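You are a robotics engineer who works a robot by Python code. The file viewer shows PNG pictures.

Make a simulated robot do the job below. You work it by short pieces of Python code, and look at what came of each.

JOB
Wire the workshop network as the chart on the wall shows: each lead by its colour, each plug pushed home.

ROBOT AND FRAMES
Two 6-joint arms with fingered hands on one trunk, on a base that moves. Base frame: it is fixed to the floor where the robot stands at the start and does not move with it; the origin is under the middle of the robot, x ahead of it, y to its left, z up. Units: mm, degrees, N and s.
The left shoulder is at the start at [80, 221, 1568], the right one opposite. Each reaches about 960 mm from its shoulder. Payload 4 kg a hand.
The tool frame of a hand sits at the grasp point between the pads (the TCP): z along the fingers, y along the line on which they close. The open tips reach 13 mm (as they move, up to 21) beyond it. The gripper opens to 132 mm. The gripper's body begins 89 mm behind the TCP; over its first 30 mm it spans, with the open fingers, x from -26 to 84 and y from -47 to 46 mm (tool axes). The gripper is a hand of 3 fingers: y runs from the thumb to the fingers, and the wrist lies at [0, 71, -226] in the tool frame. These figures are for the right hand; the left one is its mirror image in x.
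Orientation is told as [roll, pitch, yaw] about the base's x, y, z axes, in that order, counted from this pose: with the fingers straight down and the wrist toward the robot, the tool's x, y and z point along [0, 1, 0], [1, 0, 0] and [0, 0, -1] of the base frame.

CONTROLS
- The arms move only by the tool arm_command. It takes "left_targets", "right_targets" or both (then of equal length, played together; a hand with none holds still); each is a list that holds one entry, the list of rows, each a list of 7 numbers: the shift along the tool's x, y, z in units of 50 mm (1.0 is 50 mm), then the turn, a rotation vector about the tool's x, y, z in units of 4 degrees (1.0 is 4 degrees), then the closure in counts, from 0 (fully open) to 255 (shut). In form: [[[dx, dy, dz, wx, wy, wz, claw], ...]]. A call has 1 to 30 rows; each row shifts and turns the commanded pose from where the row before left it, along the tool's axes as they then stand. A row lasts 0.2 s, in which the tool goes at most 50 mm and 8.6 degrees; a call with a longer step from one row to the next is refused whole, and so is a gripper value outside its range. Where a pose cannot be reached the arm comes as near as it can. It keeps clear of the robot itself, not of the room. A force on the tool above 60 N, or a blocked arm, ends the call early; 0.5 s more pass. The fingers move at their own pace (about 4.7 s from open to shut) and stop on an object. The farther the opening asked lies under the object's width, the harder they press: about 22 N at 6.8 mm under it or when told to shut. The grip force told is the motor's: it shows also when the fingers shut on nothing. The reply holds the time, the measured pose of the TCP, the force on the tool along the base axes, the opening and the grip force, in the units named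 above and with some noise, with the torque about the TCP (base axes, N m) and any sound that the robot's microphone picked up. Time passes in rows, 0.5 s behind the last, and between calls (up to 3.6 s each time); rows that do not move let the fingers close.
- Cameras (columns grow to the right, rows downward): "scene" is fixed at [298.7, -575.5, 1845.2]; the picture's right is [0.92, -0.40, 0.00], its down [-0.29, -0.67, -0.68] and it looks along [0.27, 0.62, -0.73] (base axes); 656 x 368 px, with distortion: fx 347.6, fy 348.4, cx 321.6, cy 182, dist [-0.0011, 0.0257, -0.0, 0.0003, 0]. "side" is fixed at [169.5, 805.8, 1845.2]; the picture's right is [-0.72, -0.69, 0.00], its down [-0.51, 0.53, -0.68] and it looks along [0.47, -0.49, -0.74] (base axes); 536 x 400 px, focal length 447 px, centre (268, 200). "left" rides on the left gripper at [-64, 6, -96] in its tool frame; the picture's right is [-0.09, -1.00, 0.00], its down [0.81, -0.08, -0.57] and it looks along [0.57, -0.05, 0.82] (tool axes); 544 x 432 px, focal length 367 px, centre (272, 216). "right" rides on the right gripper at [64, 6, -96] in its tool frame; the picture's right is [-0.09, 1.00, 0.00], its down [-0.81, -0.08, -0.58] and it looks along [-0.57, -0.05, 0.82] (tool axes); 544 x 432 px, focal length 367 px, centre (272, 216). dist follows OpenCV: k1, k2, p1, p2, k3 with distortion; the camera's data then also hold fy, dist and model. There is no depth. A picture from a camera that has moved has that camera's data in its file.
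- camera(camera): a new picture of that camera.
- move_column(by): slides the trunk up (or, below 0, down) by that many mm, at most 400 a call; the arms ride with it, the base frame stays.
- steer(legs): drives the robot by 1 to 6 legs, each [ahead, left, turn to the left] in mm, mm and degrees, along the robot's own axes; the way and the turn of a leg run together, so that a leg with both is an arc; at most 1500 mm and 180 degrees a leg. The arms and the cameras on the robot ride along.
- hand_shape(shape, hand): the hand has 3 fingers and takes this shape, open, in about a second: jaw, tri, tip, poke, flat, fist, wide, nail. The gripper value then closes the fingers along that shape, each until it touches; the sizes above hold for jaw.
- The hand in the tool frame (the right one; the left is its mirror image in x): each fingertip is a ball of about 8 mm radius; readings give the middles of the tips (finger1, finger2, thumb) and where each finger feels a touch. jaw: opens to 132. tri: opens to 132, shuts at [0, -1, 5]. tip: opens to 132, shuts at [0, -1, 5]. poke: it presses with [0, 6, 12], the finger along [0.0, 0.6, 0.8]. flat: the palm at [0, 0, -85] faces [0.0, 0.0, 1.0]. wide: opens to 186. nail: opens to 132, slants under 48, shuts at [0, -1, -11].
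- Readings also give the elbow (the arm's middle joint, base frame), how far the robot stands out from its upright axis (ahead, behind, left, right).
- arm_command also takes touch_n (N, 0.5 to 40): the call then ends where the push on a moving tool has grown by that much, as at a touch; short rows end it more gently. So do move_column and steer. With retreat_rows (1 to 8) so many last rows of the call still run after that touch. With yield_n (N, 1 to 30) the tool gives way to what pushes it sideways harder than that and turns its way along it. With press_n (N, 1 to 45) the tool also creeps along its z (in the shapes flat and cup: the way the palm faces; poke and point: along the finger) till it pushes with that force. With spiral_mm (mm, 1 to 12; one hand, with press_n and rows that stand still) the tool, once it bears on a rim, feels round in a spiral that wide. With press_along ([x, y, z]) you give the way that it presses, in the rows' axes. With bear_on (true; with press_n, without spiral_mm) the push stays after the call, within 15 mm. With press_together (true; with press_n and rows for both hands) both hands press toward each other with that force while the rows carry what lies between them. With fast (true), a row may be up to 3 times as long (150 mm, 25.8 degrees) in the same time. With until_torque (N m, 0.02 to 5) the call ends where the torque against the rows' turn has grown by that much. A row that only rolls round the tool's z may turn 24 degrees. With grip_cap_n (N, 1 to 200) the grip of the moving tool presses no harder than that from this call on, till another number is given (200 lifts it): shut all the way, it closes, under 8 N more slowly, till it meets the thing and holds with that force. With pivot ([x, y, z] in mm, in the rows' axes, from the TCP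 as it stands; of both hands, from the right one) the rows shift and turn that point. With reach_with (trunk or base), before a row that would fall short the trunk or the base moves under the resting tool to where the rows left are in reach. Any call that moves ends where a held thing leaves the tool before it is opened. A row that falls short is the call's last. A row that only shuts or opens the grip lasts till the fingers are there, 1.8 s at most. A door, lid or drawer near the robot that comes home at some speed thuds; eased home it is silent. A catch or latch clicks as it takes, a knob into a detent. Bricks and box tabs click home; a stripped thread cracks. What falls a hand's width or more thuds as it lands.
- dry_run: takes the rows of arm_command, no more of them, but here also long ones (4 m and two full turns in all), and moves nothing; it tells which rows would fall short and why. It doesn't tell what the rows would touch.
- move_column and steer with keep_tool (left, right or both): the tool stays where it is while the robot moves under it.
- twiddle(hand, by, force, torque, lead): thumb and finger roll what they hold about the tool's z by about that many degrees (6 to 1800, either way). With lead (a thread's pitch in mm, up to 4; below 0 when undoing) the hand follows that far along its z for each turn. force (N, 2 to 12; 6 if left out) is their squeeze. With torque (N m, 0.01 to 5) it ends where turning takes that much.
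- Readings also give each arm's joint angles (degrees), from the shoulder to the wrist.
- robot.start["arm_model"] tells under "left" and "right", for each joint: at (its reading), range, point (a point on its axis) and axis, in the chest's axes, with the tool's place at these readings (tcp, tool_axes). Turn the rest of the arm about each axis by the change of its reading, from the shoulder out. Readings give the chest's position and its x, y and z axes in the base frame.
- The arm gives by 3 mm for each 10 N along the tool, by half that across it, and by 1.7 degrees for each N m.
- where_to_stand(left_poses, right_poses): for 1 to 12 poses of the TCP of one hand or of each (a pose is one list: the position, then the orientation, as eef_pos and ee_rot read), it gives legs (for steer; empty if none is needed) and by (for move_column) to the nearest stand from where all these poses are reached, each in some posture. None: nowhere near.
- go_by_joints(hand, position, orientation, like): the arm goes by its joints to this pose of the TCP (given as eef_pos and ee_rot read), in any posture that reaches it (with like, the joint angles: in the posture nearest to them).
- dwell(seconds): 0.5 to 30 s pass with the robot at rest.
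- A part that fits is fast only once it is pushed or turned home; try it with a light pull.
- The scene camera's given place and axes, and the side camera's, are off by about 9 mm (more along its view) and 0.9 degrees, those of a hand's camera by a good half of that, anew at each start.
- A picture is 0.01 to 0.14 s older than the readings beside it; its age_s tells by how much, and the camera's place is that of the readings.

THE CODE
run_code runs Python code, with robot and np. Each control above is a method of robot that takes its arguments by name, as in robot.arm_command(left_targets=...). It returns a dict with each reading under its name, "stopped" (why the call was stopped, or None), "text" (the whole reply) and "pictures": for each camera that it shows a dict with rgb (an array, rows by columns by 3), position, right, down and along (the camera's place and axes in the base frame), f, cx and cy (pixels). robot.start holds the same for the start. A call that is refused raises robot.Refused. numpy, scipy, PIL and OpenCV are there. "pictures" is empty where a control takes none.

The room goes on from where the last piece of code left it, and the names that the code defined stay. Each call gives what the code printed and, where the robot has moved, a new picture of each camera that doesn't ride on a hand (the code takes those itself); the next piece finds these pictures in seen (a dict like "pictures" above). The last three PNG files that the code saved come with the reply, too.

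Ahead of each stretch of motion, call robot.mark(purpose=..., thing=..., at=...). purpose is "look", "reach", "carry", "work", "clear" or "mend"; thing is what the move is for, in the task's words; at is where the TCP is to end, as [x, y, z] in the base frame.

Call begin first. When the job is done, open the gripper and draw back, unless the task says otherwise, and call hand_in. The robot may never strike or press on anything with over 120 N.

Request:
begin()

```text
The code runs in /workdir/runs/start0.
time: 0.0
left_eef_pos: [311.8, 715.1, 1035.3]
left_ee_rot: [0.0, 0.0, 0.0]
left_contact_force: [-0.3, -0.9, 0.4]
left_wrist_torque: [0.01, 0.02, 0.01]
left_width: 131.8
left_gripper_force: 0.1
left_shape: jaw
left_fingertips: [[-12.2, 73.4, 5.4], [12.2, 74.2, 5.7], [0.4, -74.8, 4.7]]
left_joint angles: [58.7, 32.9, 0.0, 61.5, -36.5, -113.0, -67.8]
left_elbow: [204.2, 422.5, 1272.9]
right_eef_pos: [510.9, -558.2, 985.7]
right_ee_rot: [0.1, 0.1, 0.0]
right_contact_force: [0.0, -0.4, -0.2]
right_wrist_torque: [0.0, 0.01, -0.04]
right_width: 131.9
right_gripper_force: 0.1
right_shape: jaw
right_fingertips: [[12.4, 73.8, 4.9], [-12.9, 74.0, 4.3], [0.2, -75.5, 4.4]]
right_joint angles: [34.2, 40.3, 0.0, 40.2, -23.1, -113.4, -37.1]
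right_elbow: [305.5, -372.7, 1306.4]
trunk travel left (down, up): [-820.0, 20.0]
robot x, y, heading: [-3.8, -0.7, 0.0]
stands out: [648.0, 290.0, 768.0, 614.0]
chest position: [5.4, 1.9, 1567.0]
chest axes: [[1.0, 0.0, -0.0025], [0.0, 1.0, -0.0004], [0.0025, 0.0004, 1.0]]
at 0 s; pictures: scene, side
```

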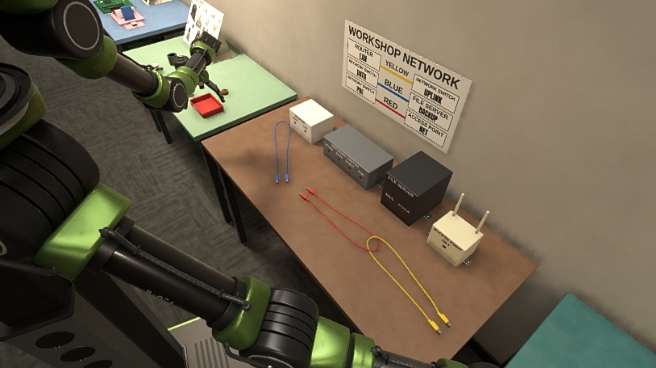

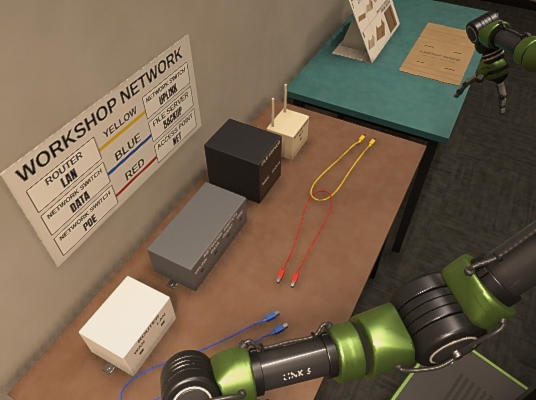

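```python
import cv2, json
from PIL import Image
print(robot.start.keys())
print(robot.start['arm_model'])
P=robot.start['pictures']
for k,v in P.items():
    print(k,{a:b for a,b in v.items() if a!='rgb'})
def save(img,name,s=1,box=None):
    if box: img=img[box[1]:box[3],box[0]:box[2]]
    im=cv2.resize(img,None,fx=s,fy=s,interpolation=cv2.INTER_CUBIC)
    Image.fromarray(im).save(name)
save(P['scene']['rgb'],'a.png',4,(240,0,560,368))
save(P['side']['rgb'],'b.png',3)
```

```text
dict_keys(['stopped', 'text', 'time', 'left_eef_pos', 'left_ee_rot', 'left_contact_force', 'left_wrist_torque', 'left_width', 'left_gripper_force', 'left_shape', 'left_fingertips', 'left_joint angles', 'left_elbow', 'right_eef_pos', 'right_ee_rot', 'right_contact_force', 'right_wrist_torque', 'right_width', 'right_gripper_force', 'right_shape', 'right_fingertips', 'right_joint angles', 'right_elbow', 'trunk travel left (down, up)', 'robot x, y, heading', 'stands out', 'chest position', 'chest axes', 'pictures', 'arm_model'])
{'left': {'at': [58.74, 32.87, 0.0, 61.5, -36.55, -112.98, -67.78], 'range': [[-107.0, 107.0], [-66.0, 124.0], [0.0, 0.0], [2.0, 147.0], [-164.0, 164.0], [-115.0, 115.0], [-172.0, 172.0]], 'point': [[75.8, 220.2, 104.0], [76.1, 220.2, 0.4], [108.0, 272.4, -94.0], [198.9, 421.6, -293.5], [257.1, 517.3, -322.9], [377.4, 715.6, -304.8], [332.6, 715.6, -358.6]], 'axis': [[-0.0025, -0.0004, 1.0], [0.8549, -0.5188, 0.0019], [0.0, 0.0, 0.0], [0.8549, -0.5188, 0.0019], [-0.5171, -0.8524, -0.0778], [0.7118, -0.3778, -0.5921], [0.6395, -0.0001, 0.7688]], 'slides': [False, False, False, False, False, False, False], 'tcp': [307.7, 715.6, -530.7], 'tool_axes': [[-0.0002, 1.0, 0.0003], [1.0, 0.0002, 0.0043], [0.0043, 0.0003, -1.0]]}, 'right': {'at': [34.15, 40.32, 0.0, 40.18, -23.09, -113.41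, -37.1], 'range': [[-107.0, 107.0], [-66.0, 124.0], [0.0, 0.0], [2.0, 147.0], [-164.0, 164.0], [-115.0, 115.0], [-172.0, 172.0]], 'point': [[75.8, -221.5, 103.9], [76.1, -221.5, 0.2], [136.5, -262.3, -85.4], [301.5, -373.8, -260.6], [385.7, -430.9, -315.9], [575.7, -559.7, -353.8], [530.9, -559.6, -407.6]], 'axis': [[0.0025, 0.0004, -1.0], [-0.5614, -0.8275, -0.0017], [0.0, 0.0, 0.0], [-0.5614, -0.8275, -0.0017], [0.8166, -0.5537, -0.1632], [-0.4639, -0.7977, 0.3853], [-0.6397, 0.0007, -0.7686]], 'slides': [False, False, False, False, False, False, False], 'tcp': [505.9, -559.5, -579.7], 'tool_axes': [[0.0003, 1.0, 0.0006], [1.0, -0.0003, 0.0041], [0.0041, 0.0006, -1.0]]}}
scene {'position': array([ 298.7, -575.5, 1845.2]), 'right': array([ 0.916 , -0.4012,  0.    ]), 'down': array([-0.294 , -0.6713, -0.6804]), 'along': array([ 0.273 ,  0.6232, -0.7329]), 'f': 347.6, 'cx': 321.6, 'cy': 182.0, 'fy': 348.4, 'dist': array([-0.0011,  0.0257, -0.    ,  0.0003,  0.    ]), 'model': 'radial', 'age_s': 0.059}
right {'position': array([ 517. , -496.3, 1082.5]), 'right': array([ 0.9959, -0.0908, -0.0016]), 'down': array([-0.0733, -0.8136,  0.5768]), 'along': array([-0.0537, -0.5743, -0.8169]), 'f': 367.4, 'cx': 272.0, 'cy': 216.0, 'age_s': 0.039}
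left {'position': array([ 319.6,  653.1, 1131.3]), 'right': array([-0.9956, -0.0941,  0.0013]), 'down': array([-0.0761,  0.8142,  0.5756]), 'along': array([-0.0551,  0.5729, -0.8178]), 'f': 367.4, 'cx': 272.0, 'cy': 216.0, 'age_s': 0.02}
side {'position': array([ 169.5,  805.8, 1845.2]), 'right': array([-0.7198, -0.6941,  0.    ]), 'down': array([-0.5107,  0.5296, -0.6773]), 'along': array([ 0.4701, -0.4875, -0.7357]), 'f': 446.8, 'cx': 268.0, 'cy': 200.0, 'age_s': 0.044}
at 0 s; pictures: a.png, b.png
```

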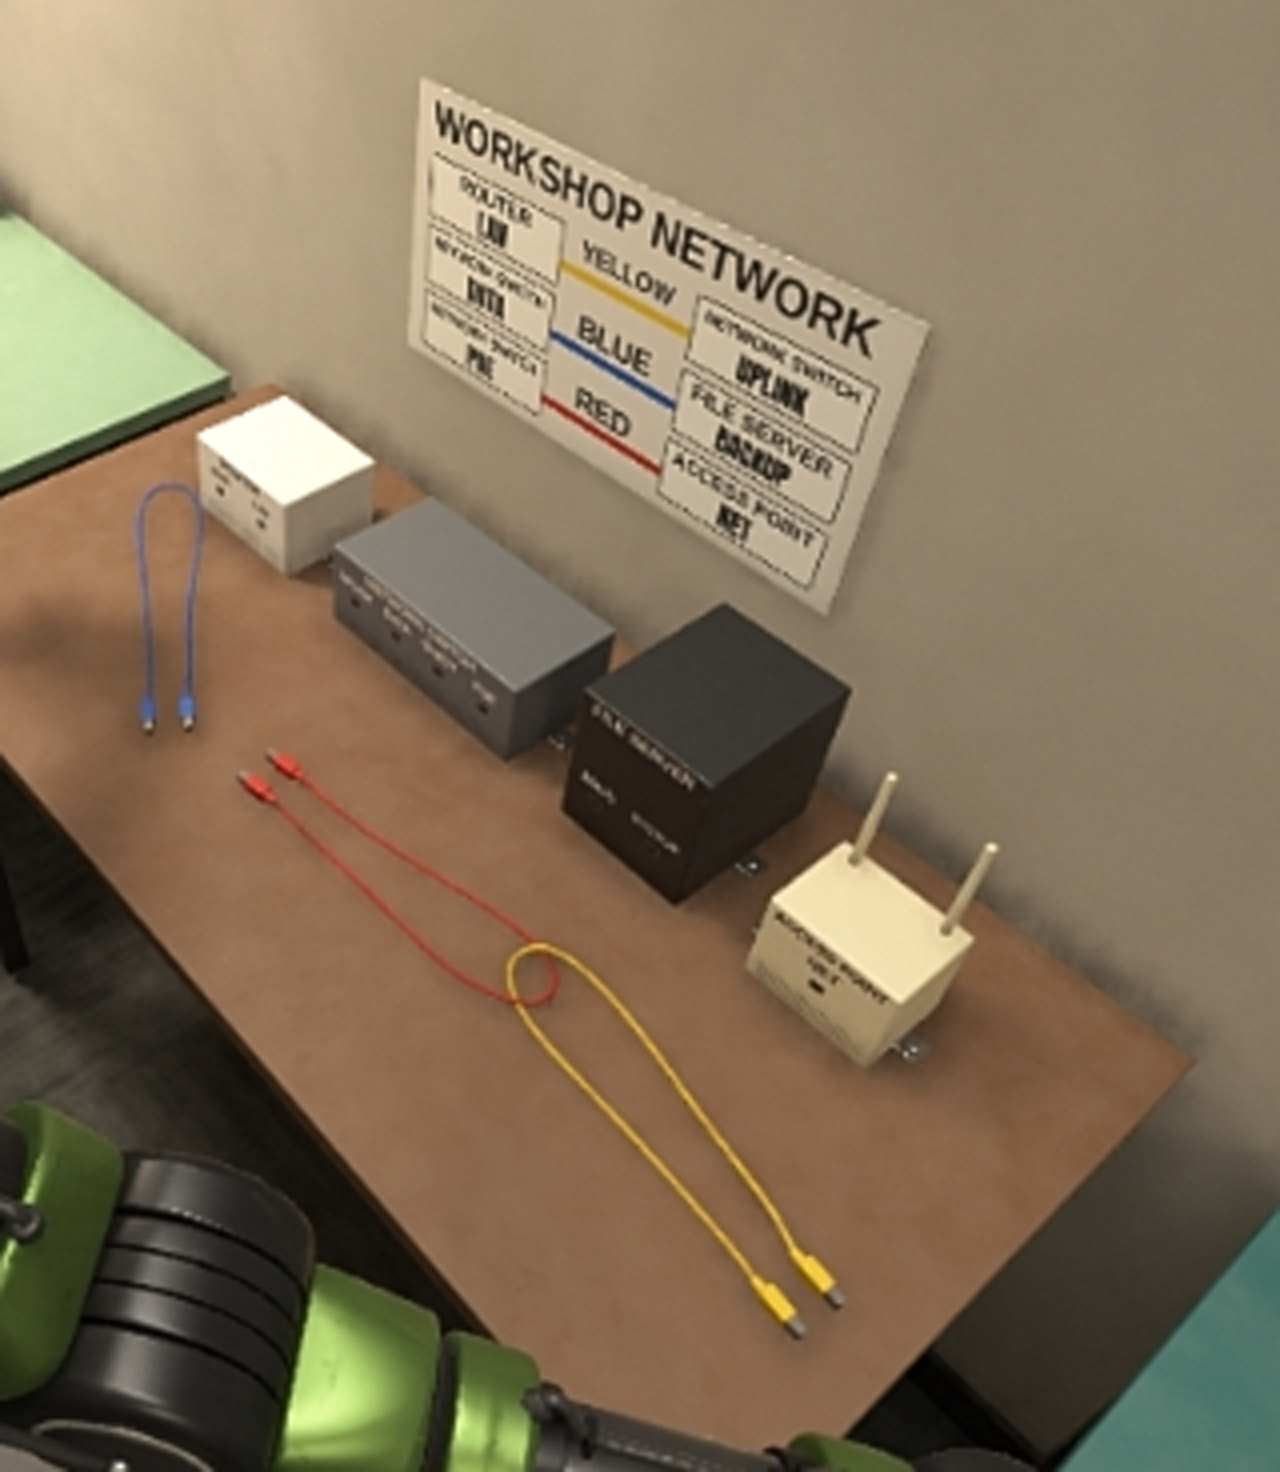

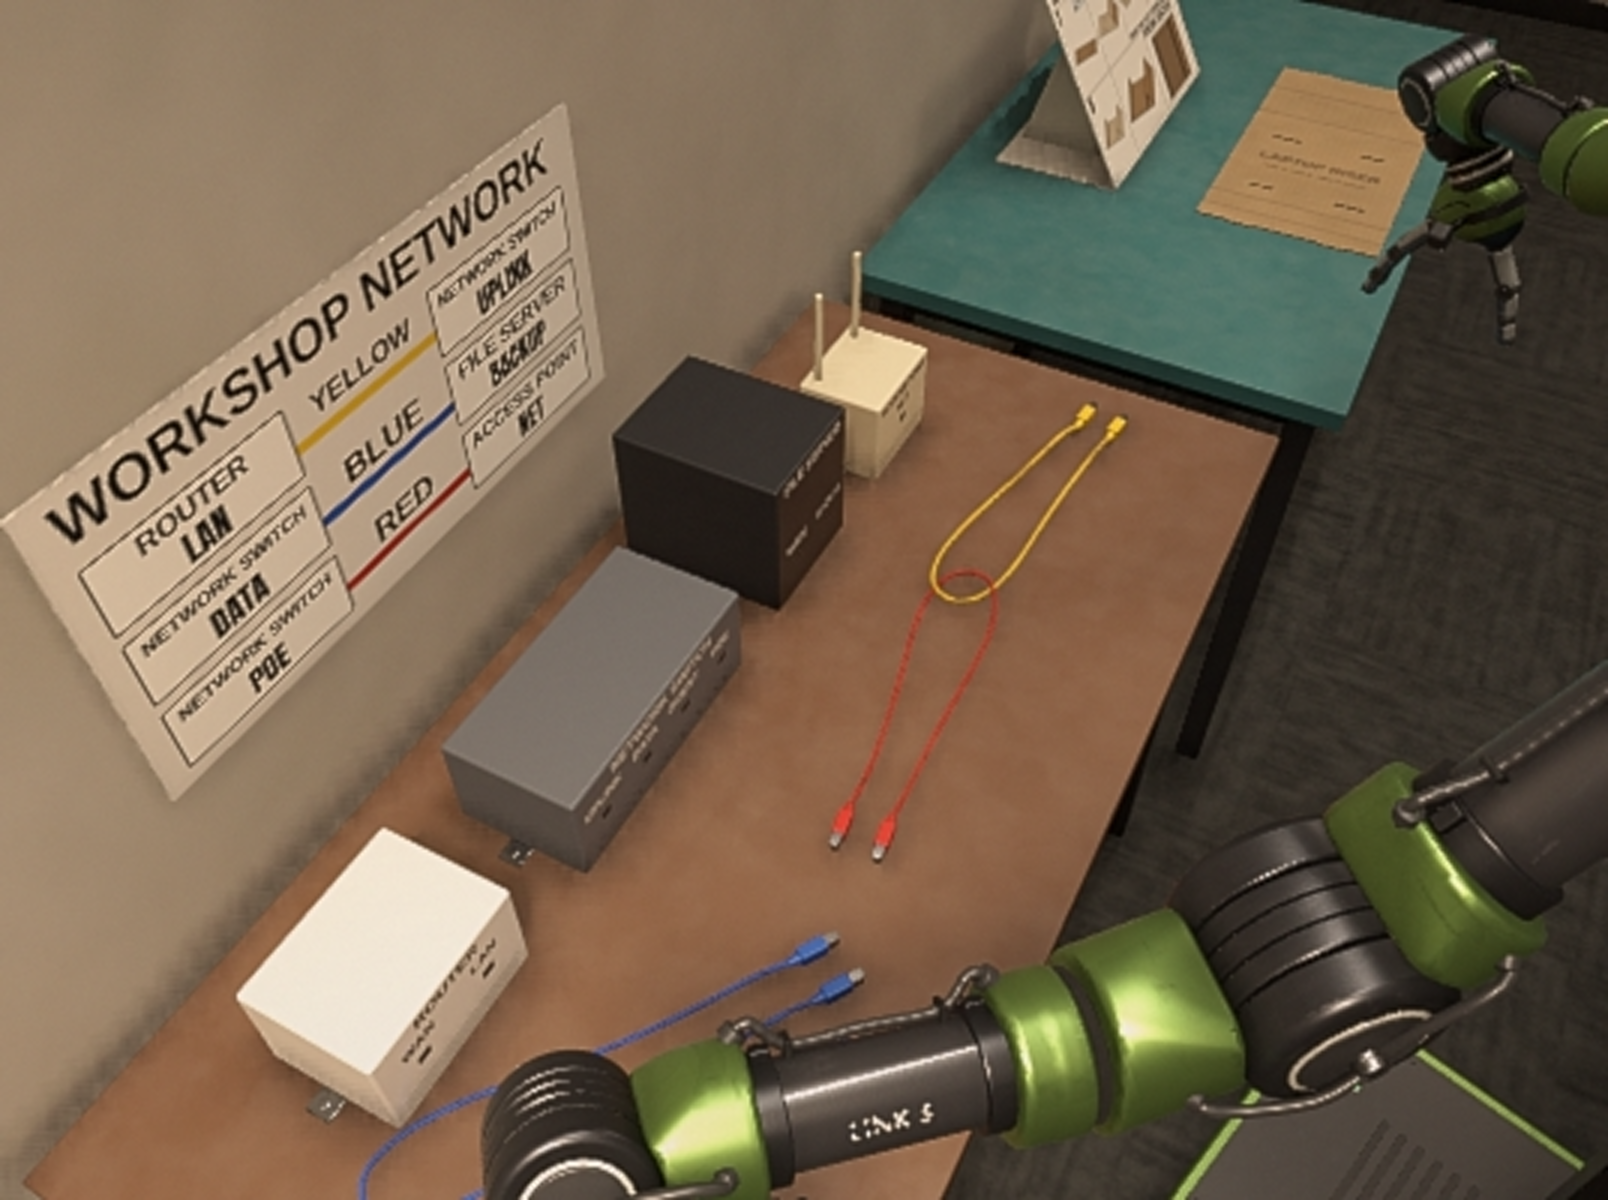

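```python
def grab(cam,n=6):
    ims=[];
    for i in range(n):
        r=robot.camera(camera=cam); p=r['pictures'][cam]; ims.append(p['rgb'].astype(float))
    p=dict(p); p['rgb']=np.clip(np.mean(ims,0)+.5,0,255).astype(np.uint8); p['f32']=np.mean(ims,0)
    return p
S0=grab('scene',8); D0=grab('side',8)
r=robot.camera(camera='left'); print(r['text'])
save(S0['rgb'],'a.png',8,(260,90,420,220))
save(D0['rgb'],'b.png',6,(60,180,320,400))
save(np.hstack([P['left']['rgb'],P['right']['rgb']]),'c.png',1.5)
```

```text
taken
at 0 s; pictures: a.png, b.png, c.png
```

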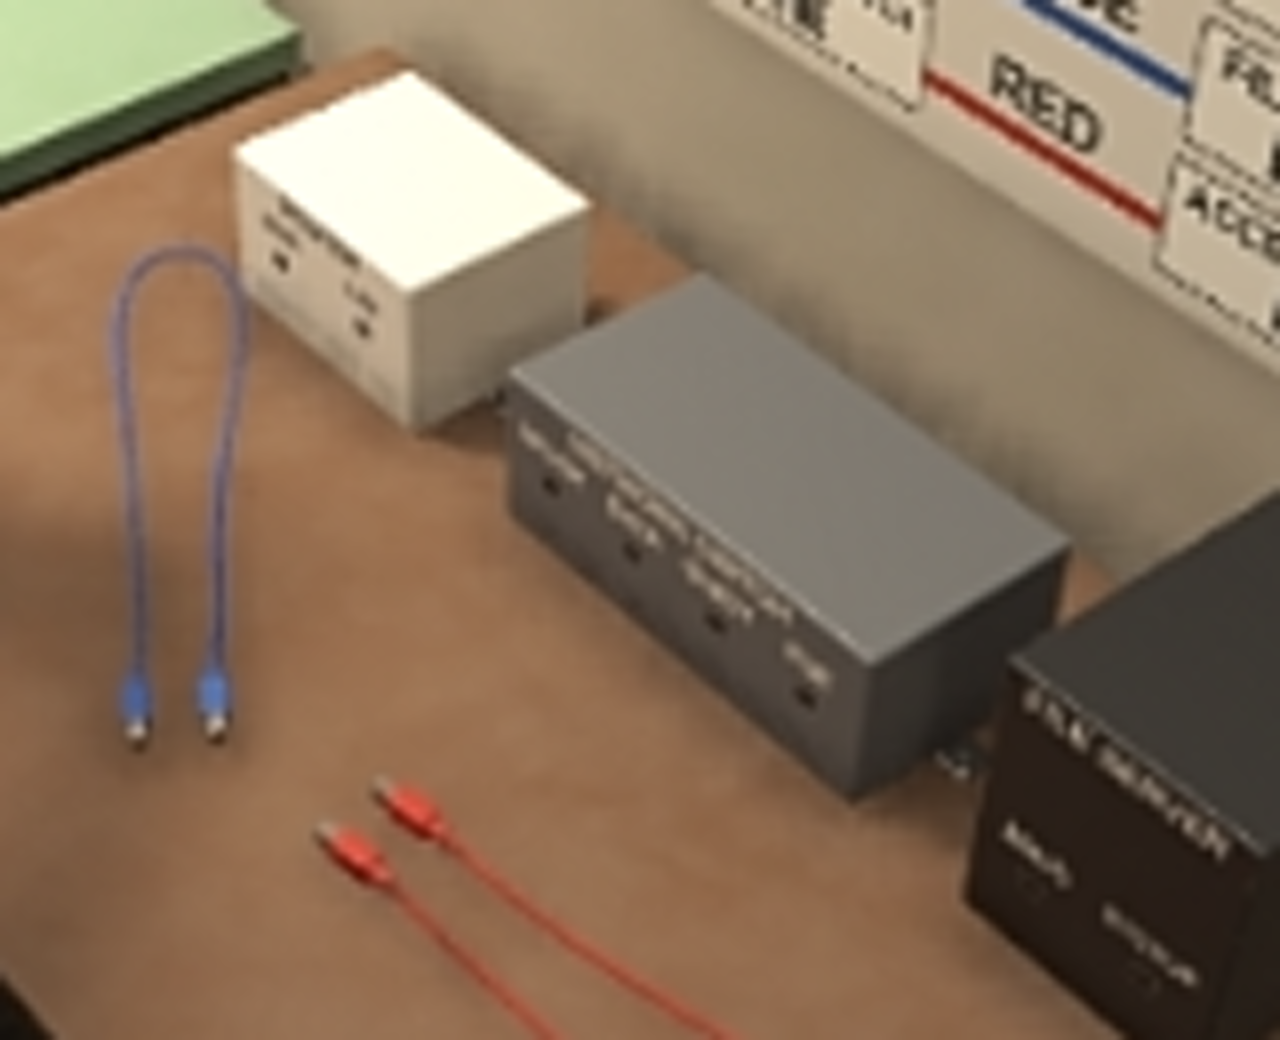

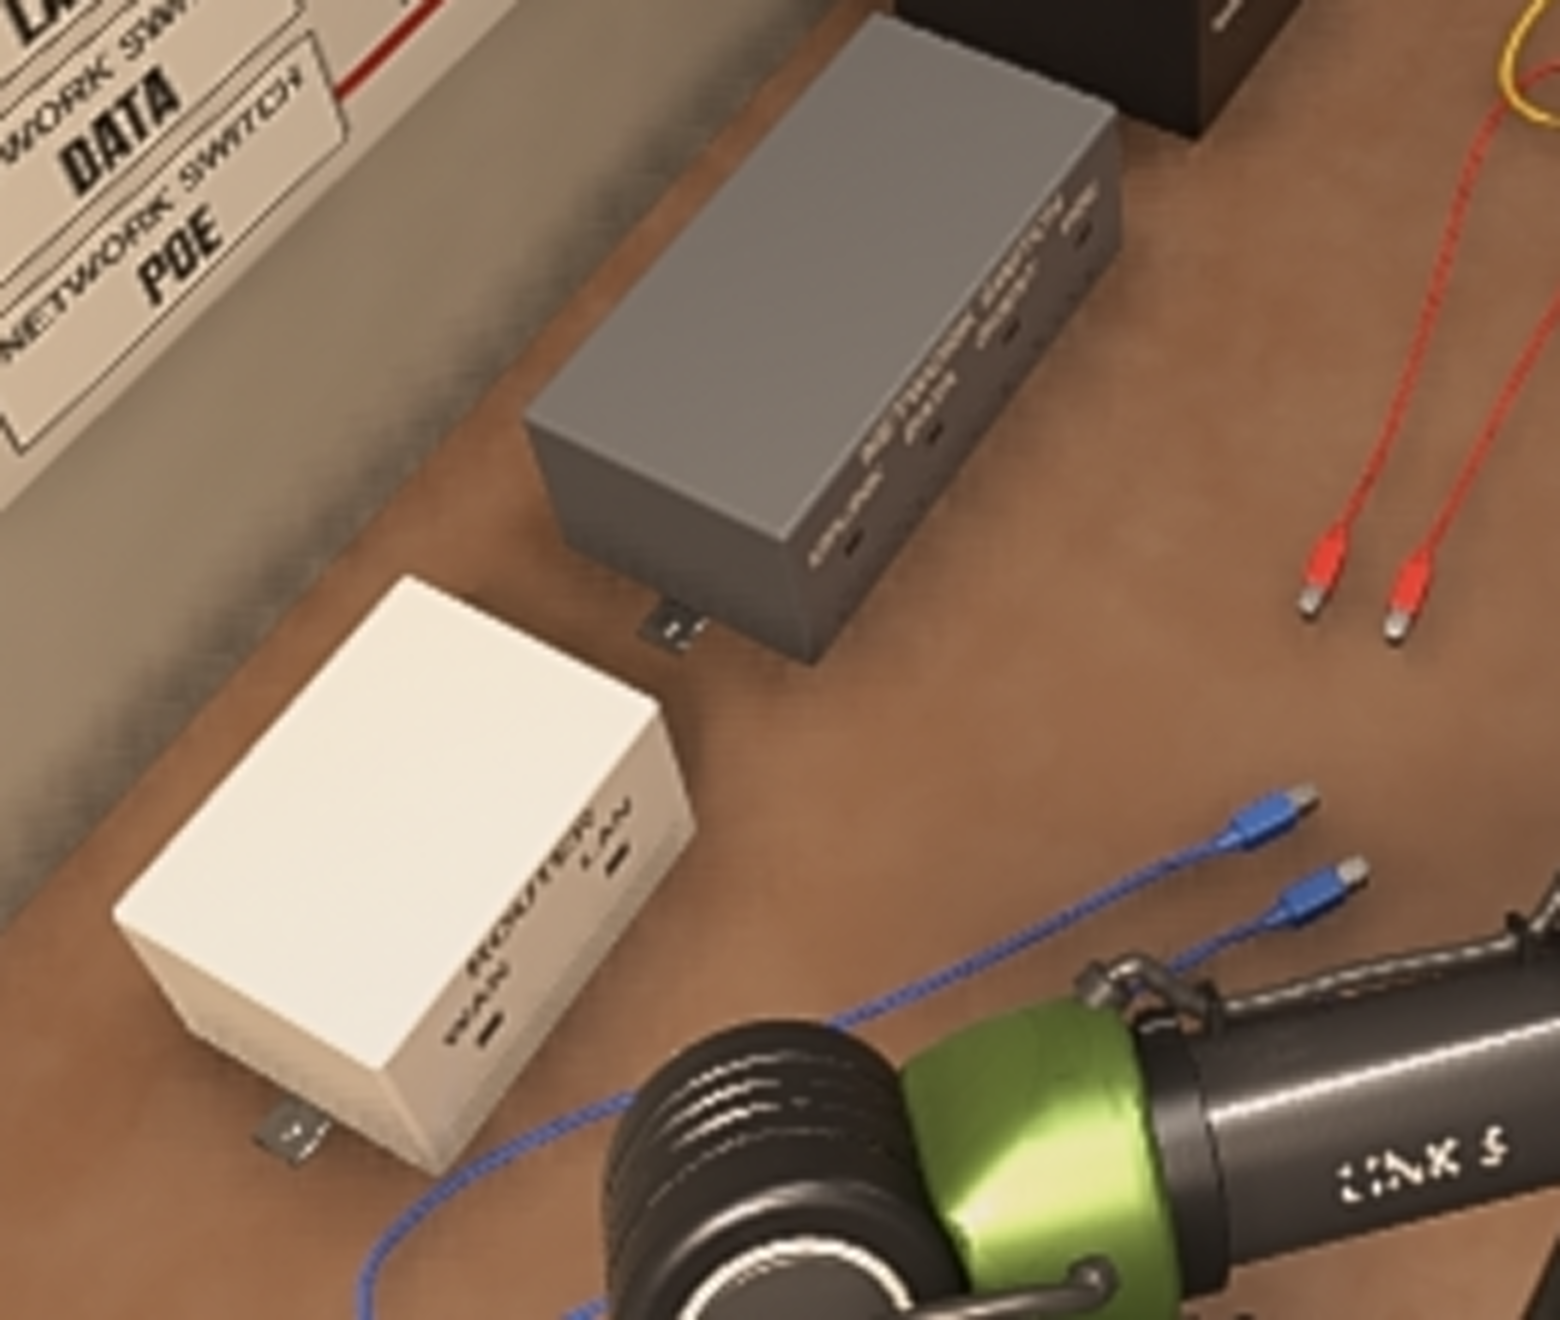

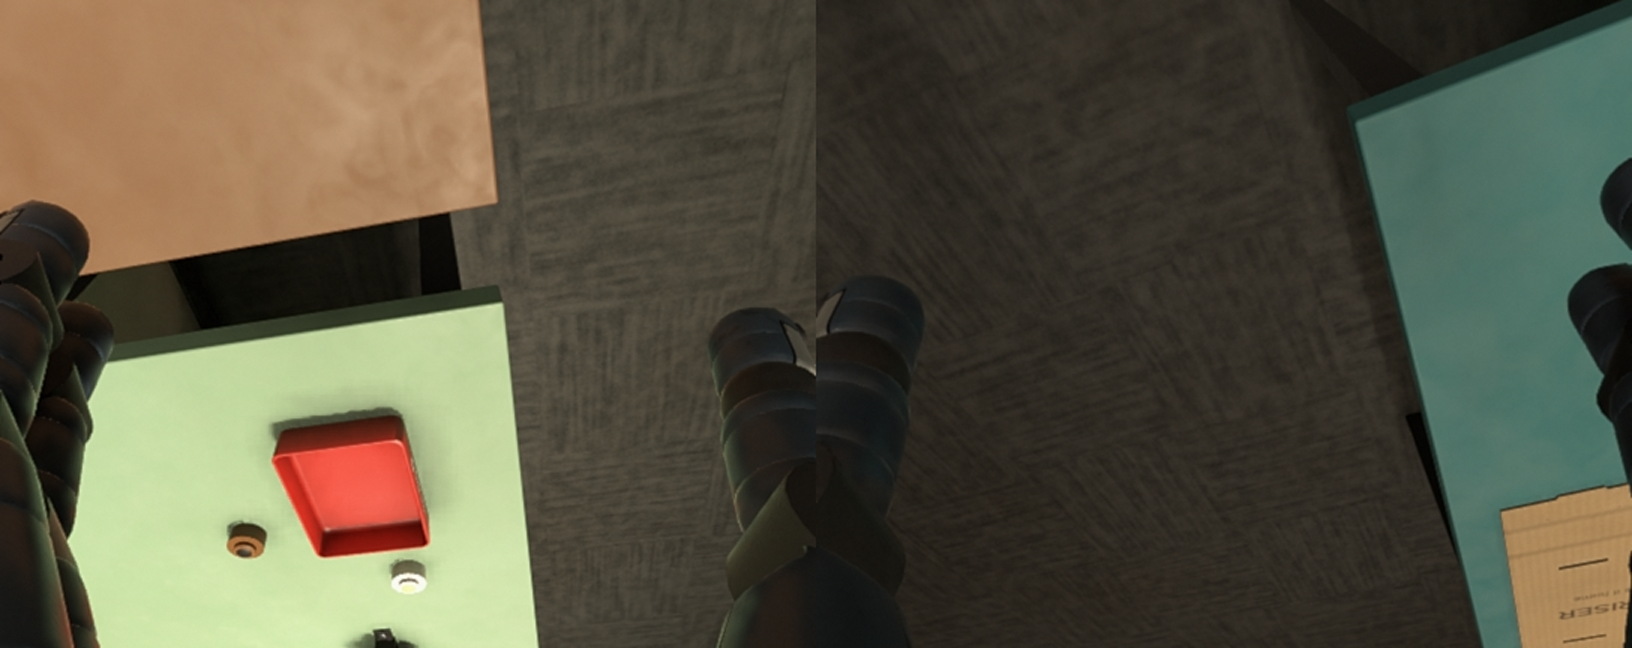

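```python
from scipy.spatial.transform import Rotation as Rot
from scipy.optimize import least_squares
np.set_printoptions(precision=2,suppress=True,linewidth=160)
def ray(p,u,v):
    x=(u-p['cx'])/p['f']; y=(v-p['cy'])/p.get('fy',p['f'])
    if 'dist' in p:
        q=cv2.undistortPoints(np.array([[[x,y]]],float),np.eye(3),np.array(p['dist'],float))[0,0]; x,y=q
    d=np.array(p['along'])+x*np.array(p['right'])+y*np.array(p['down'])
    return np.array(p['position'],float),d/np.linalg.norm(d)
def proj(p,X):
    X=np.atleast_2d(X)-p['position']
    z=X@p['along']; x=X@p['right']/z; y=X@p['down']/z
    if 'dist' in p:
        k1,k2,p1,p2,k3=p['dist']; r2=x*x+y*y; k=1+k1*r2+k2*r2*r2
        x,y=x*k+2*p1*x*y+p2*(r2+2*x*x), y*k+p1*(r2+2*y*y)+2*p2*x*y
    return np.squeeze(np.c_[p['cx']+p['f']*x,p['cy']+p.get('fy',p['f'])*y])
def tri(rays):
    A=np.zeros((3,3));b=np.zeros(3)
    for o,d in rays:
        M=np.eye(3)-np.outer(d,d);A+=M;b+=M@o
    X=np.linalg.solve(A,b)
    return X,[float(np.linalg.norm(np.cross(X-o,d))) for o,d in rays]
def onz(p,u,v,z):
    o,d=ray(p,u,v); return o+d*(z-o[2])/d[2]
a8=lambda x,y:(260+x/8,90+y/8)
a4=lambda x,y:(240+x/4,y/4)
b6=lambda x,y:(60+x/6,180+y/6)
b3=lambda x,y:(x/3,y/3)
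M={
'rt_FLtop':(a8(235,152),b6(378,1070)),
'rt_FRtop':(a8(410,290),b6(658,706)),
'rt_BRtop':(a8(590,203),b6(408,574)),
'rt_BLtop':(a8(408,70),b6(112,912)),
'rt_FRbot':(a8(414,433),b6(697,828)),
'WAN':(a8(280,262),b6(489,1029)),
'LAN':(a8(363,327),b6(617,860)),
'sw_FLtop':(a8(508,371),b6(785,540)),
'sw_FRtop':(a8(868,665),b6(1115,108)),
'sw_BRtop':(a8(1070,542),b6(878,12)),
'sw_BLtop':(a8(700,272),b6(524,415)),
'sw_FRbot':(a8(852,802),b6(1122,250)),
'sw_FLbot':(a8(510,515),b6(815,665)),
'UPLINK':(a8(552,484),b6(853,543)),
'DATA':(a8(632,550),b6(934,433)),
'P3':(a8(716,620),b6(1011,331)),
'POE':(a8(807,693),b6(1084,234)),
'fs_FLtop':(a4(587,692),b3(778,492)),
'fs_FRtop':(a4(712,787),b3(844,410)),
'fs_BRtop':(a4(851,690),b3(690,356)),
'fs_BLtop':(a4(724,603),b3(613,435)),
'fs_FLbot':(a4(562,808),b3(779,608)),
'fs_FRbot':(a4(677,904),b3(843,523)),
'ap_FLtop':(a4(773,899),b3(878,413)),
'ap_FRtop':(a4(898,1002),b3(927,349)),
'NET':(a4(817,987),b3(902,416)),
'tab_BR':(a4(1195,1060),b3(832,302)),
'blueA_tip':(a8(216,738),b6(1315,795)),
'blueB_tip':(a8(137,743),b6(1366,869)),
'redA_tip':(a8(376,785),b6(1306,614)),
'redB_tip':(a8(318,829),b6(1394,640)),
'yelA_tip':(a4(840,1304),b3(1093,402)),
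'yelB_tip':(a4(799,1335),b3(1124,415)),
}
W={}
for k,(a,b) in M.items():
    W[k],e=tri([ray(S0,*a),ray(D0,*b)]); print(k,W[k],np.round(e[0],1))
save(S0['rgb'],'a.png',8,(370,140,510,280))
save(D0['rgb'],'b.png',7,(200,80,390,220))
save(S0['rgb'],'c.png',10,(355,225,465,345))
```

```text
rt_FLtop [698.47 732.1  876.9 ] 9.0
rt_FRtop [742.37 566.53 881.19] 7.8
rt_BRtop [869.44 600.7  879.67] 6.8
rt_BLtop [824.53 767.99 877.63] 8.0
rt_FRbot [742.23 566.34 777.76] 7.8
WAN [707.67 688.28 825.5 ] 8.2
LAN [728.91 609.41 827.7 ] 8.5
sw_FLtop [764.68 479.89 883.2 ] 6.3
sw_FRtop [837.56 208.97 886.06] 2.4
sw_BRtop [973.02 244.96 884.6 ] 2.7
sw_BLtop [899.66 517.6  881.21] 5.2
sw_FRbot [838.59 210.87 781.78] 5.2
sw_FLbot [765.57 478.73 779.66] 6.5
UPLINK [773.92 441.78 830.3 ] 6.5
DATA [791.49 376.67 831.67] 5.6
P3 [808.77 311.51 832.53] 5.0
POE [826.75 245.76 833.7 ] 4.8
fs_FLtop [860.06 128.33 953.2 ] 2.2
fs_FRtop [899.49  -9.46 952.14] 2.0
fs_BRtop [1082.72   38.4   950.17] 0.6
fs_BLtop [1044.85  181.81  949.2 ] 1.7
fs_FLbot [859.35 131.29 787.68] 2.5
fs_FRbot [898.65 -11.64 787.78] 2.5
ap_FLtop [921.24 -91.77 886.06] 1.1
ap_FRtop [ 952.58 -214.77  889.15] 1.2
NET [ 936.14 -155.2   834.05] 0.3
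tab_BR [1208.53 -321.87  783.83] 5.5
blueA_tip [552.6  373.74 791.99] 6.7
blueB_tip [513.2  384.96 793.97] 7.3
redA_tip [616.67 310.01 792.7 ] 5.9
redB_tip [578.31 293.11 794.21] 6.2
yelA_tip [ 807.66 -369.94  799.17] 3.6
yelB_tip [ 766.2  -376.11  798.92] 3.5
at 0 s; pictures: a.png, b.png, c.png
```

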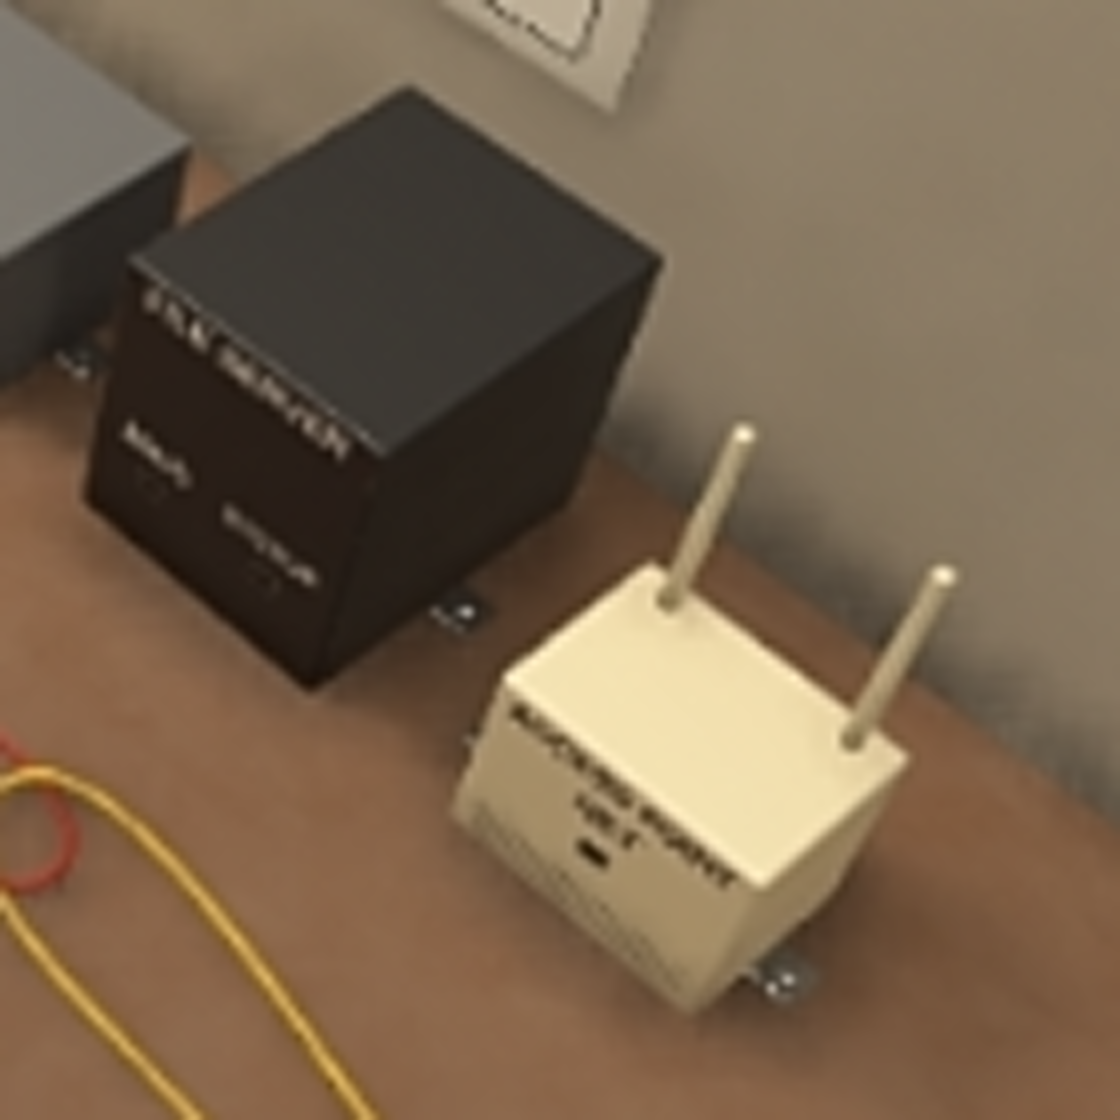

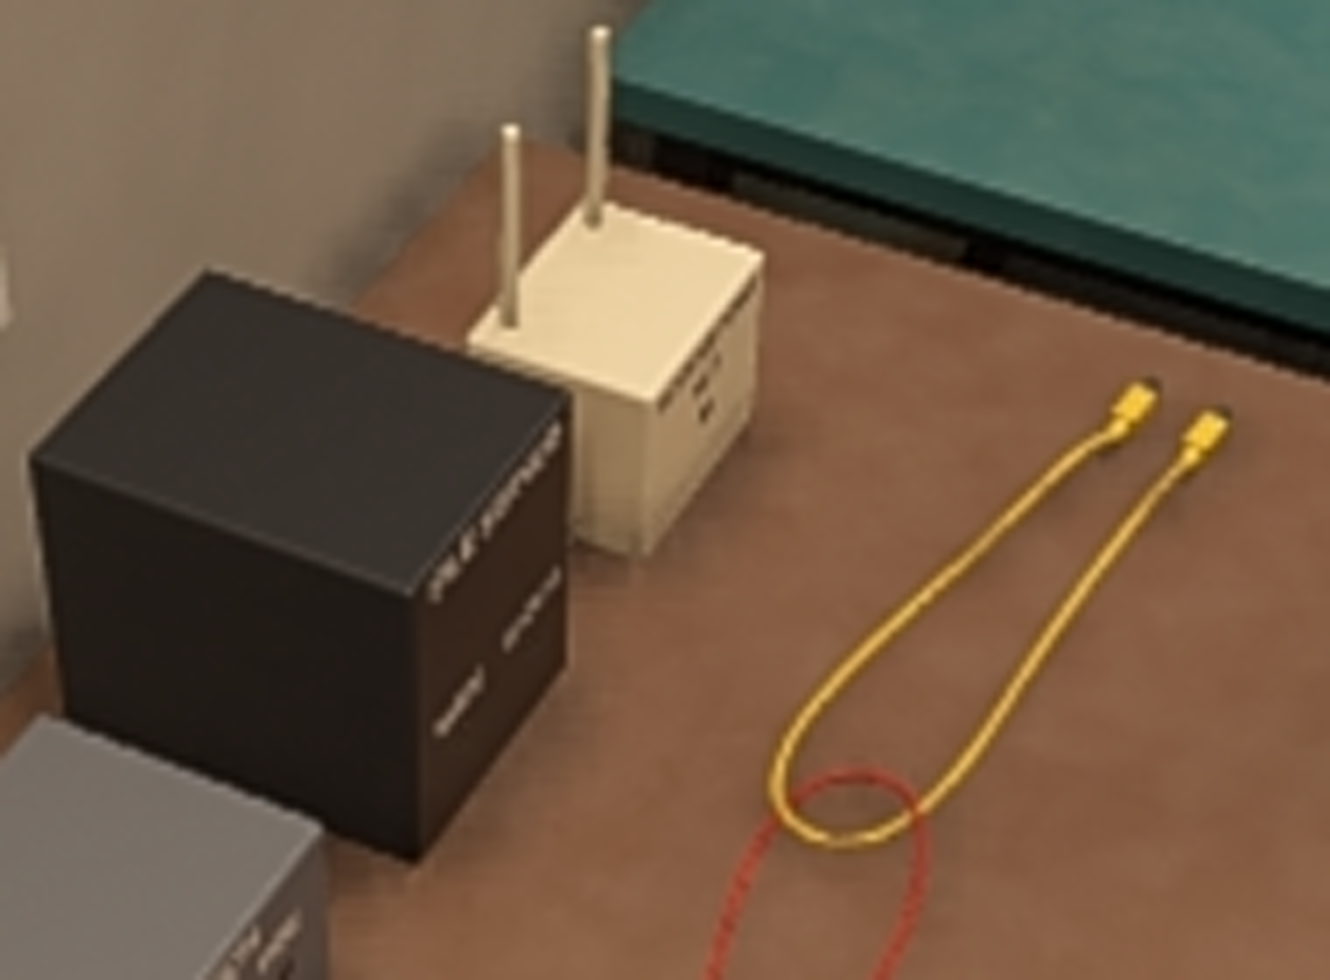

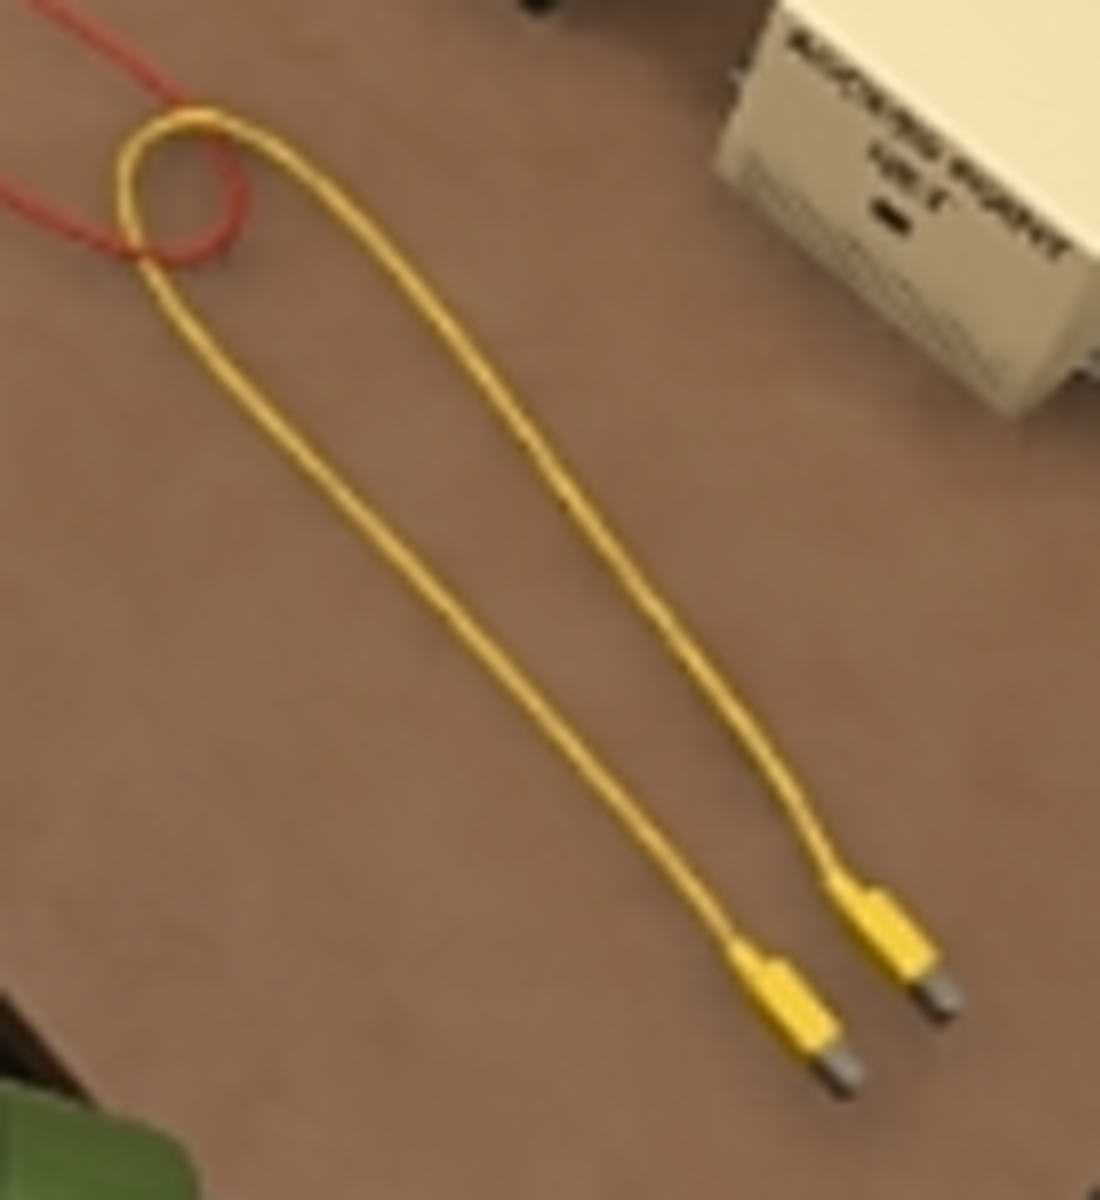

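```python
def adj(p,d):
    q=dict(p); R=Rot.from_rotvec(np.radians(d[3:6])).as_matrix()
    q['position']=p['position']+d[:3]
    for k in('right','down','along'): q[k]=R@p[k]
    return q
keys=list(M)
def res(x):
    s=adj(S0,x[:6]);d=adj(D0,x[6:12]);X=dict(zip(keys,x[12:].reshape(-1,3)))
    r=[x[:3]/6,x[3:6]/.55,x[6:9]/6,x[9:12]/.55]
    for k in keys:
        w=.8 if 'tip' in k else .3
        r+= [(proj(s,X[k])-M[k][0])/w,(proj(d,X[k])-M[k][1])/w]
    for g in (['WAN','LAN','UPLINK','DATA','P3','POE','NET'],['rt_FRbot','sw_FRbot','sw_FLbot','fs_FLbot','fs_FRbot','tab_BR'],[k for k in keys if k.startswith('rt') and 'top' in k],[k for k in keys if k.startswith('sw') and 'top' in k],[k for k in keys if k.startswith('fs') and 'top' in k],[k for k in keys if 'tip' in k]):
        z=np.array([X[k][2] for k in g]); r.append((z-z.mean())/.5)
    return np.concatenate(r)
sol=least_squares(res,np.r_[np.zeros(12),np.array([W[k] for k in keys]).ravel()])
dS,dD=sol.x[:6],sol.x[6:12];print(dS,dD,sol.cost)
W=dict(zip(keys,sol.x[12:].reshape(-1,3)))
th=np.radians(15);U=np.array([np.cos(th),np.sin(th),0]);V=np.array([-np.sin(th),np.cos(th),0])
for k in keys: print(k,W[k],round(W[k]@U,1),round(W[k]@V,1))
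def topview(p,z,x0=300,x1=1150,y0=-500,y1=900,s=1.0):
    ys=np.arange(y1,y0,-1/s);xs=np.arange(x1,x0,-1/s)
    Y,X=np.meshgrid(ys,xs)
    uv=proj(p,np.c_[X.ravel(),Y.ravel(),np.full(X.size,z)]).reshape(*X.shape,2).astype(np.float32)-.5
    im=cv2.remap(p['rgb'],uv[...,0],uv[...,1],cv2.INTER_CUBIC)
    g=100 if s<2 else 20
    for x in range(int(np.ceil(x0/g))*g,int(x1),g):
        r=int((x1-x)*s); cv2.putText(im,str(x),(2,r),0,.4,(255,255,255),1)
        for y in range(int(np.ceil(y0/g))*g,int(y1),g):
            c=int((y1-y)*s); cv2.circle(im,(c,r),1,(255,255,255),-1)
    for y in range(int(np.ceil(y0/g))*g,int(y1),g): cv2.putText(im,str(y),(int((y1-y)*s),12),0,.4,(255,255,255),1)
    return im
ZT=W['sw_FLbot'][2]
save(topview(adj(S0,dS),ZT+3),'a.png');save(topview(adj(D0,dD),ZT+3),'b.png')
```

```text
[2.14 0.29 5.07 0.51 1.03 0.54] [-2.14 -0.29 -5.07  0.06 -0.22 -0.98] 41.81554277097203
rt_FLtop [672.22 726.14 904.79] 837.2 527.4
rt_FRtop [715.9  564.7  904.78] 837.7 360.2
rt_BRtop [839.46 596.03 904.81] 965.1 358.5
rt_BLtop [795.56 758.88 905.01] 964.9 527.1
rt_FRbot [715.37 564.52 804.85] 837.1 360.1
WAN [682.23 683.56 852.62] 835.9 483.7
LAN [702.84 606.61 852.62] 835.9 404.0
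sw_FLtop [738.84 479.61 904.33] 837.8 272.0
sw_FRtop [810.78 212.26 904.19] 838.1 -4.8
sw_BRtop [942.15 246.16 904.25] 973.8 -6.1
sw_BLtop [870.08 514.55 904.32] 973.6 271.8
sw_FRbot [809.44 214.76 804.57] 837.4 -2.1
sw_FLbot [738.72 478.63 804.86] 837.4 271.1
UPLINK [747.39 442.22 852.54] 836.4 233.7
DATA [764.98 378.06 852.58] 836.8 167.2
P3 [781.98 313.78 852.56] 836.6 100.7
POE [799.62 248.77 852.58] 836.8 33.3
fs_FLtop [833.9  131.82 967.34] 839.6 -88.5
fs_FRtop [871.43  -4.68 967.01] 840.5 -230.1
fs_BRtop [1048.69   41.27  967.13] 1023.6 -231.6
fs_BLtop [1012.31  182.88  967.11] 1025.1 -85.4
fs_FLbot [831.97 135.57 805.21] 838.7 -84.4
fs_FRbot [869.52  -5.73 805.09] 838.4 -230.6
ap_FLtop [891.89 -85.67 901.72] 839.3 -313.6
ap_FRtop [ 921.5  -207.17  904.8 ] 836.5 -438.6
NET [ 904.8  -147.79  852.33] 835.7 -376.9
tab_BR [1167.1  -311.47  805.08] 1046.7 -602.9
blueA_tip [531.3  378.44 812.82] 611.1 228.0
blueB_tip [493.06 389.71 812.86] 577.1 248.8
redA_tip [594.02 314.87 812.82] 655.3 150.4
redB_tip [556.62 298.55 812.84] 614.9 144.3
yelA_tip [ 779.72 -359.46  812.86] 660.1 -549.0
yelB_tip [ 739.13 -365.57  812.84] 619.3 -544.4
at 0 s; pictures: a.png, b.png
```

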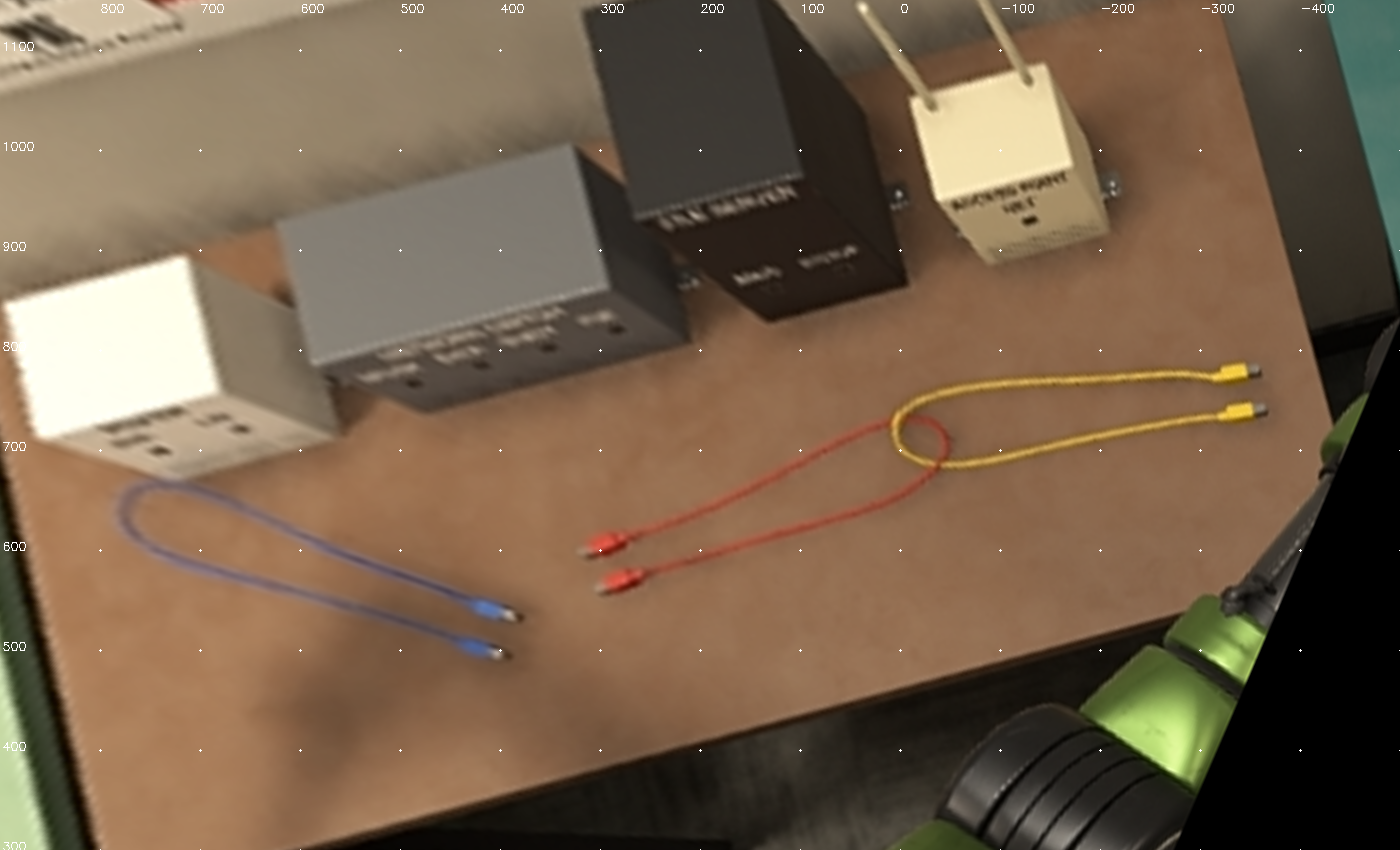

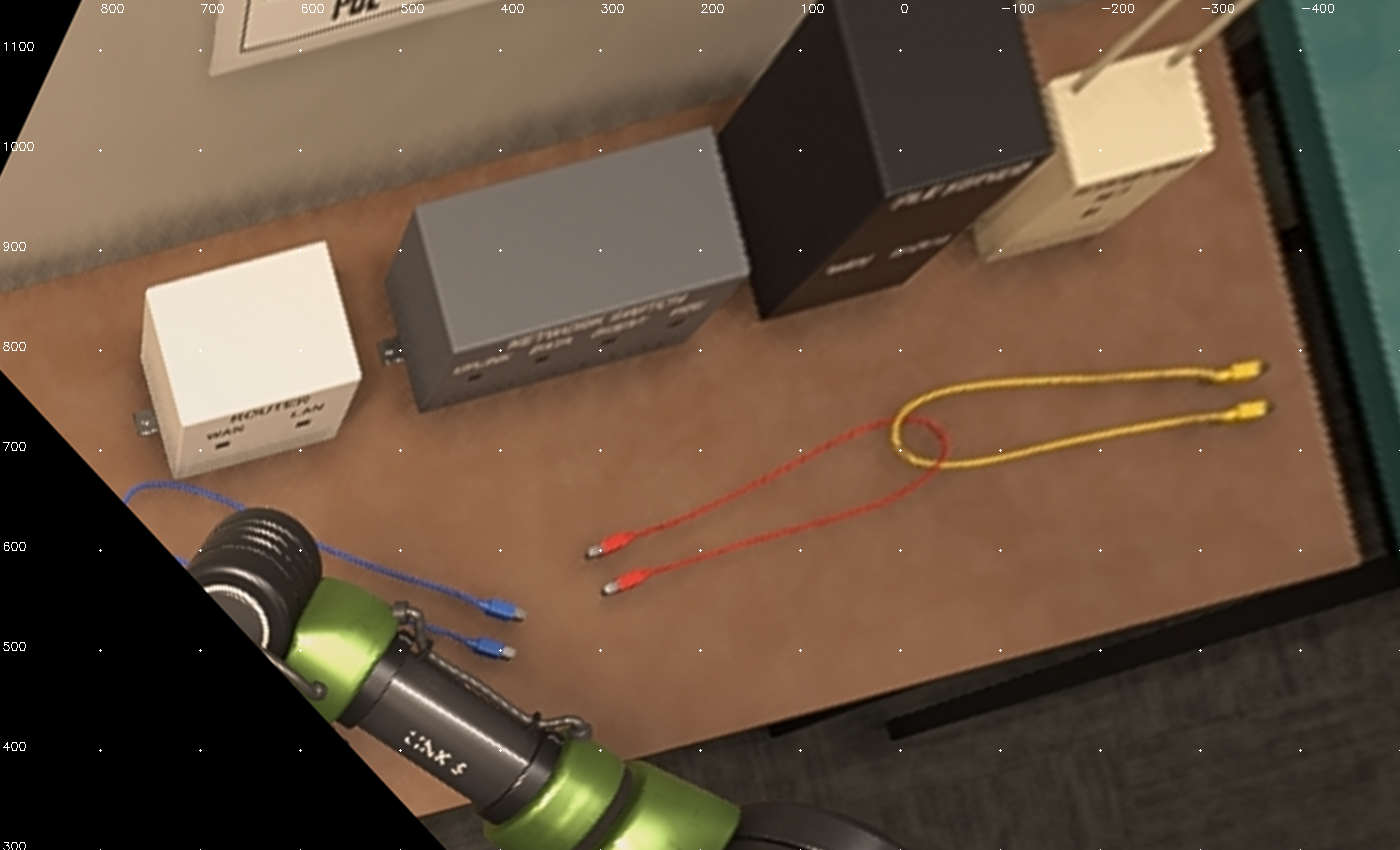

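```python
L0=grab('left',4);R0=grab('right',4)
save(S0['rgb'],'a.png',10,(140,40,260,160))
save(D0['rgb'],'b.png',10,(410,50,530,160))
save(np.hstack([L0['rgb'][110:230,280:400],R0['rgb'][30:150,310:430]]),'c.png',6)
```

```text
at 0 s; pictures: a.png, b.png, c.png
```

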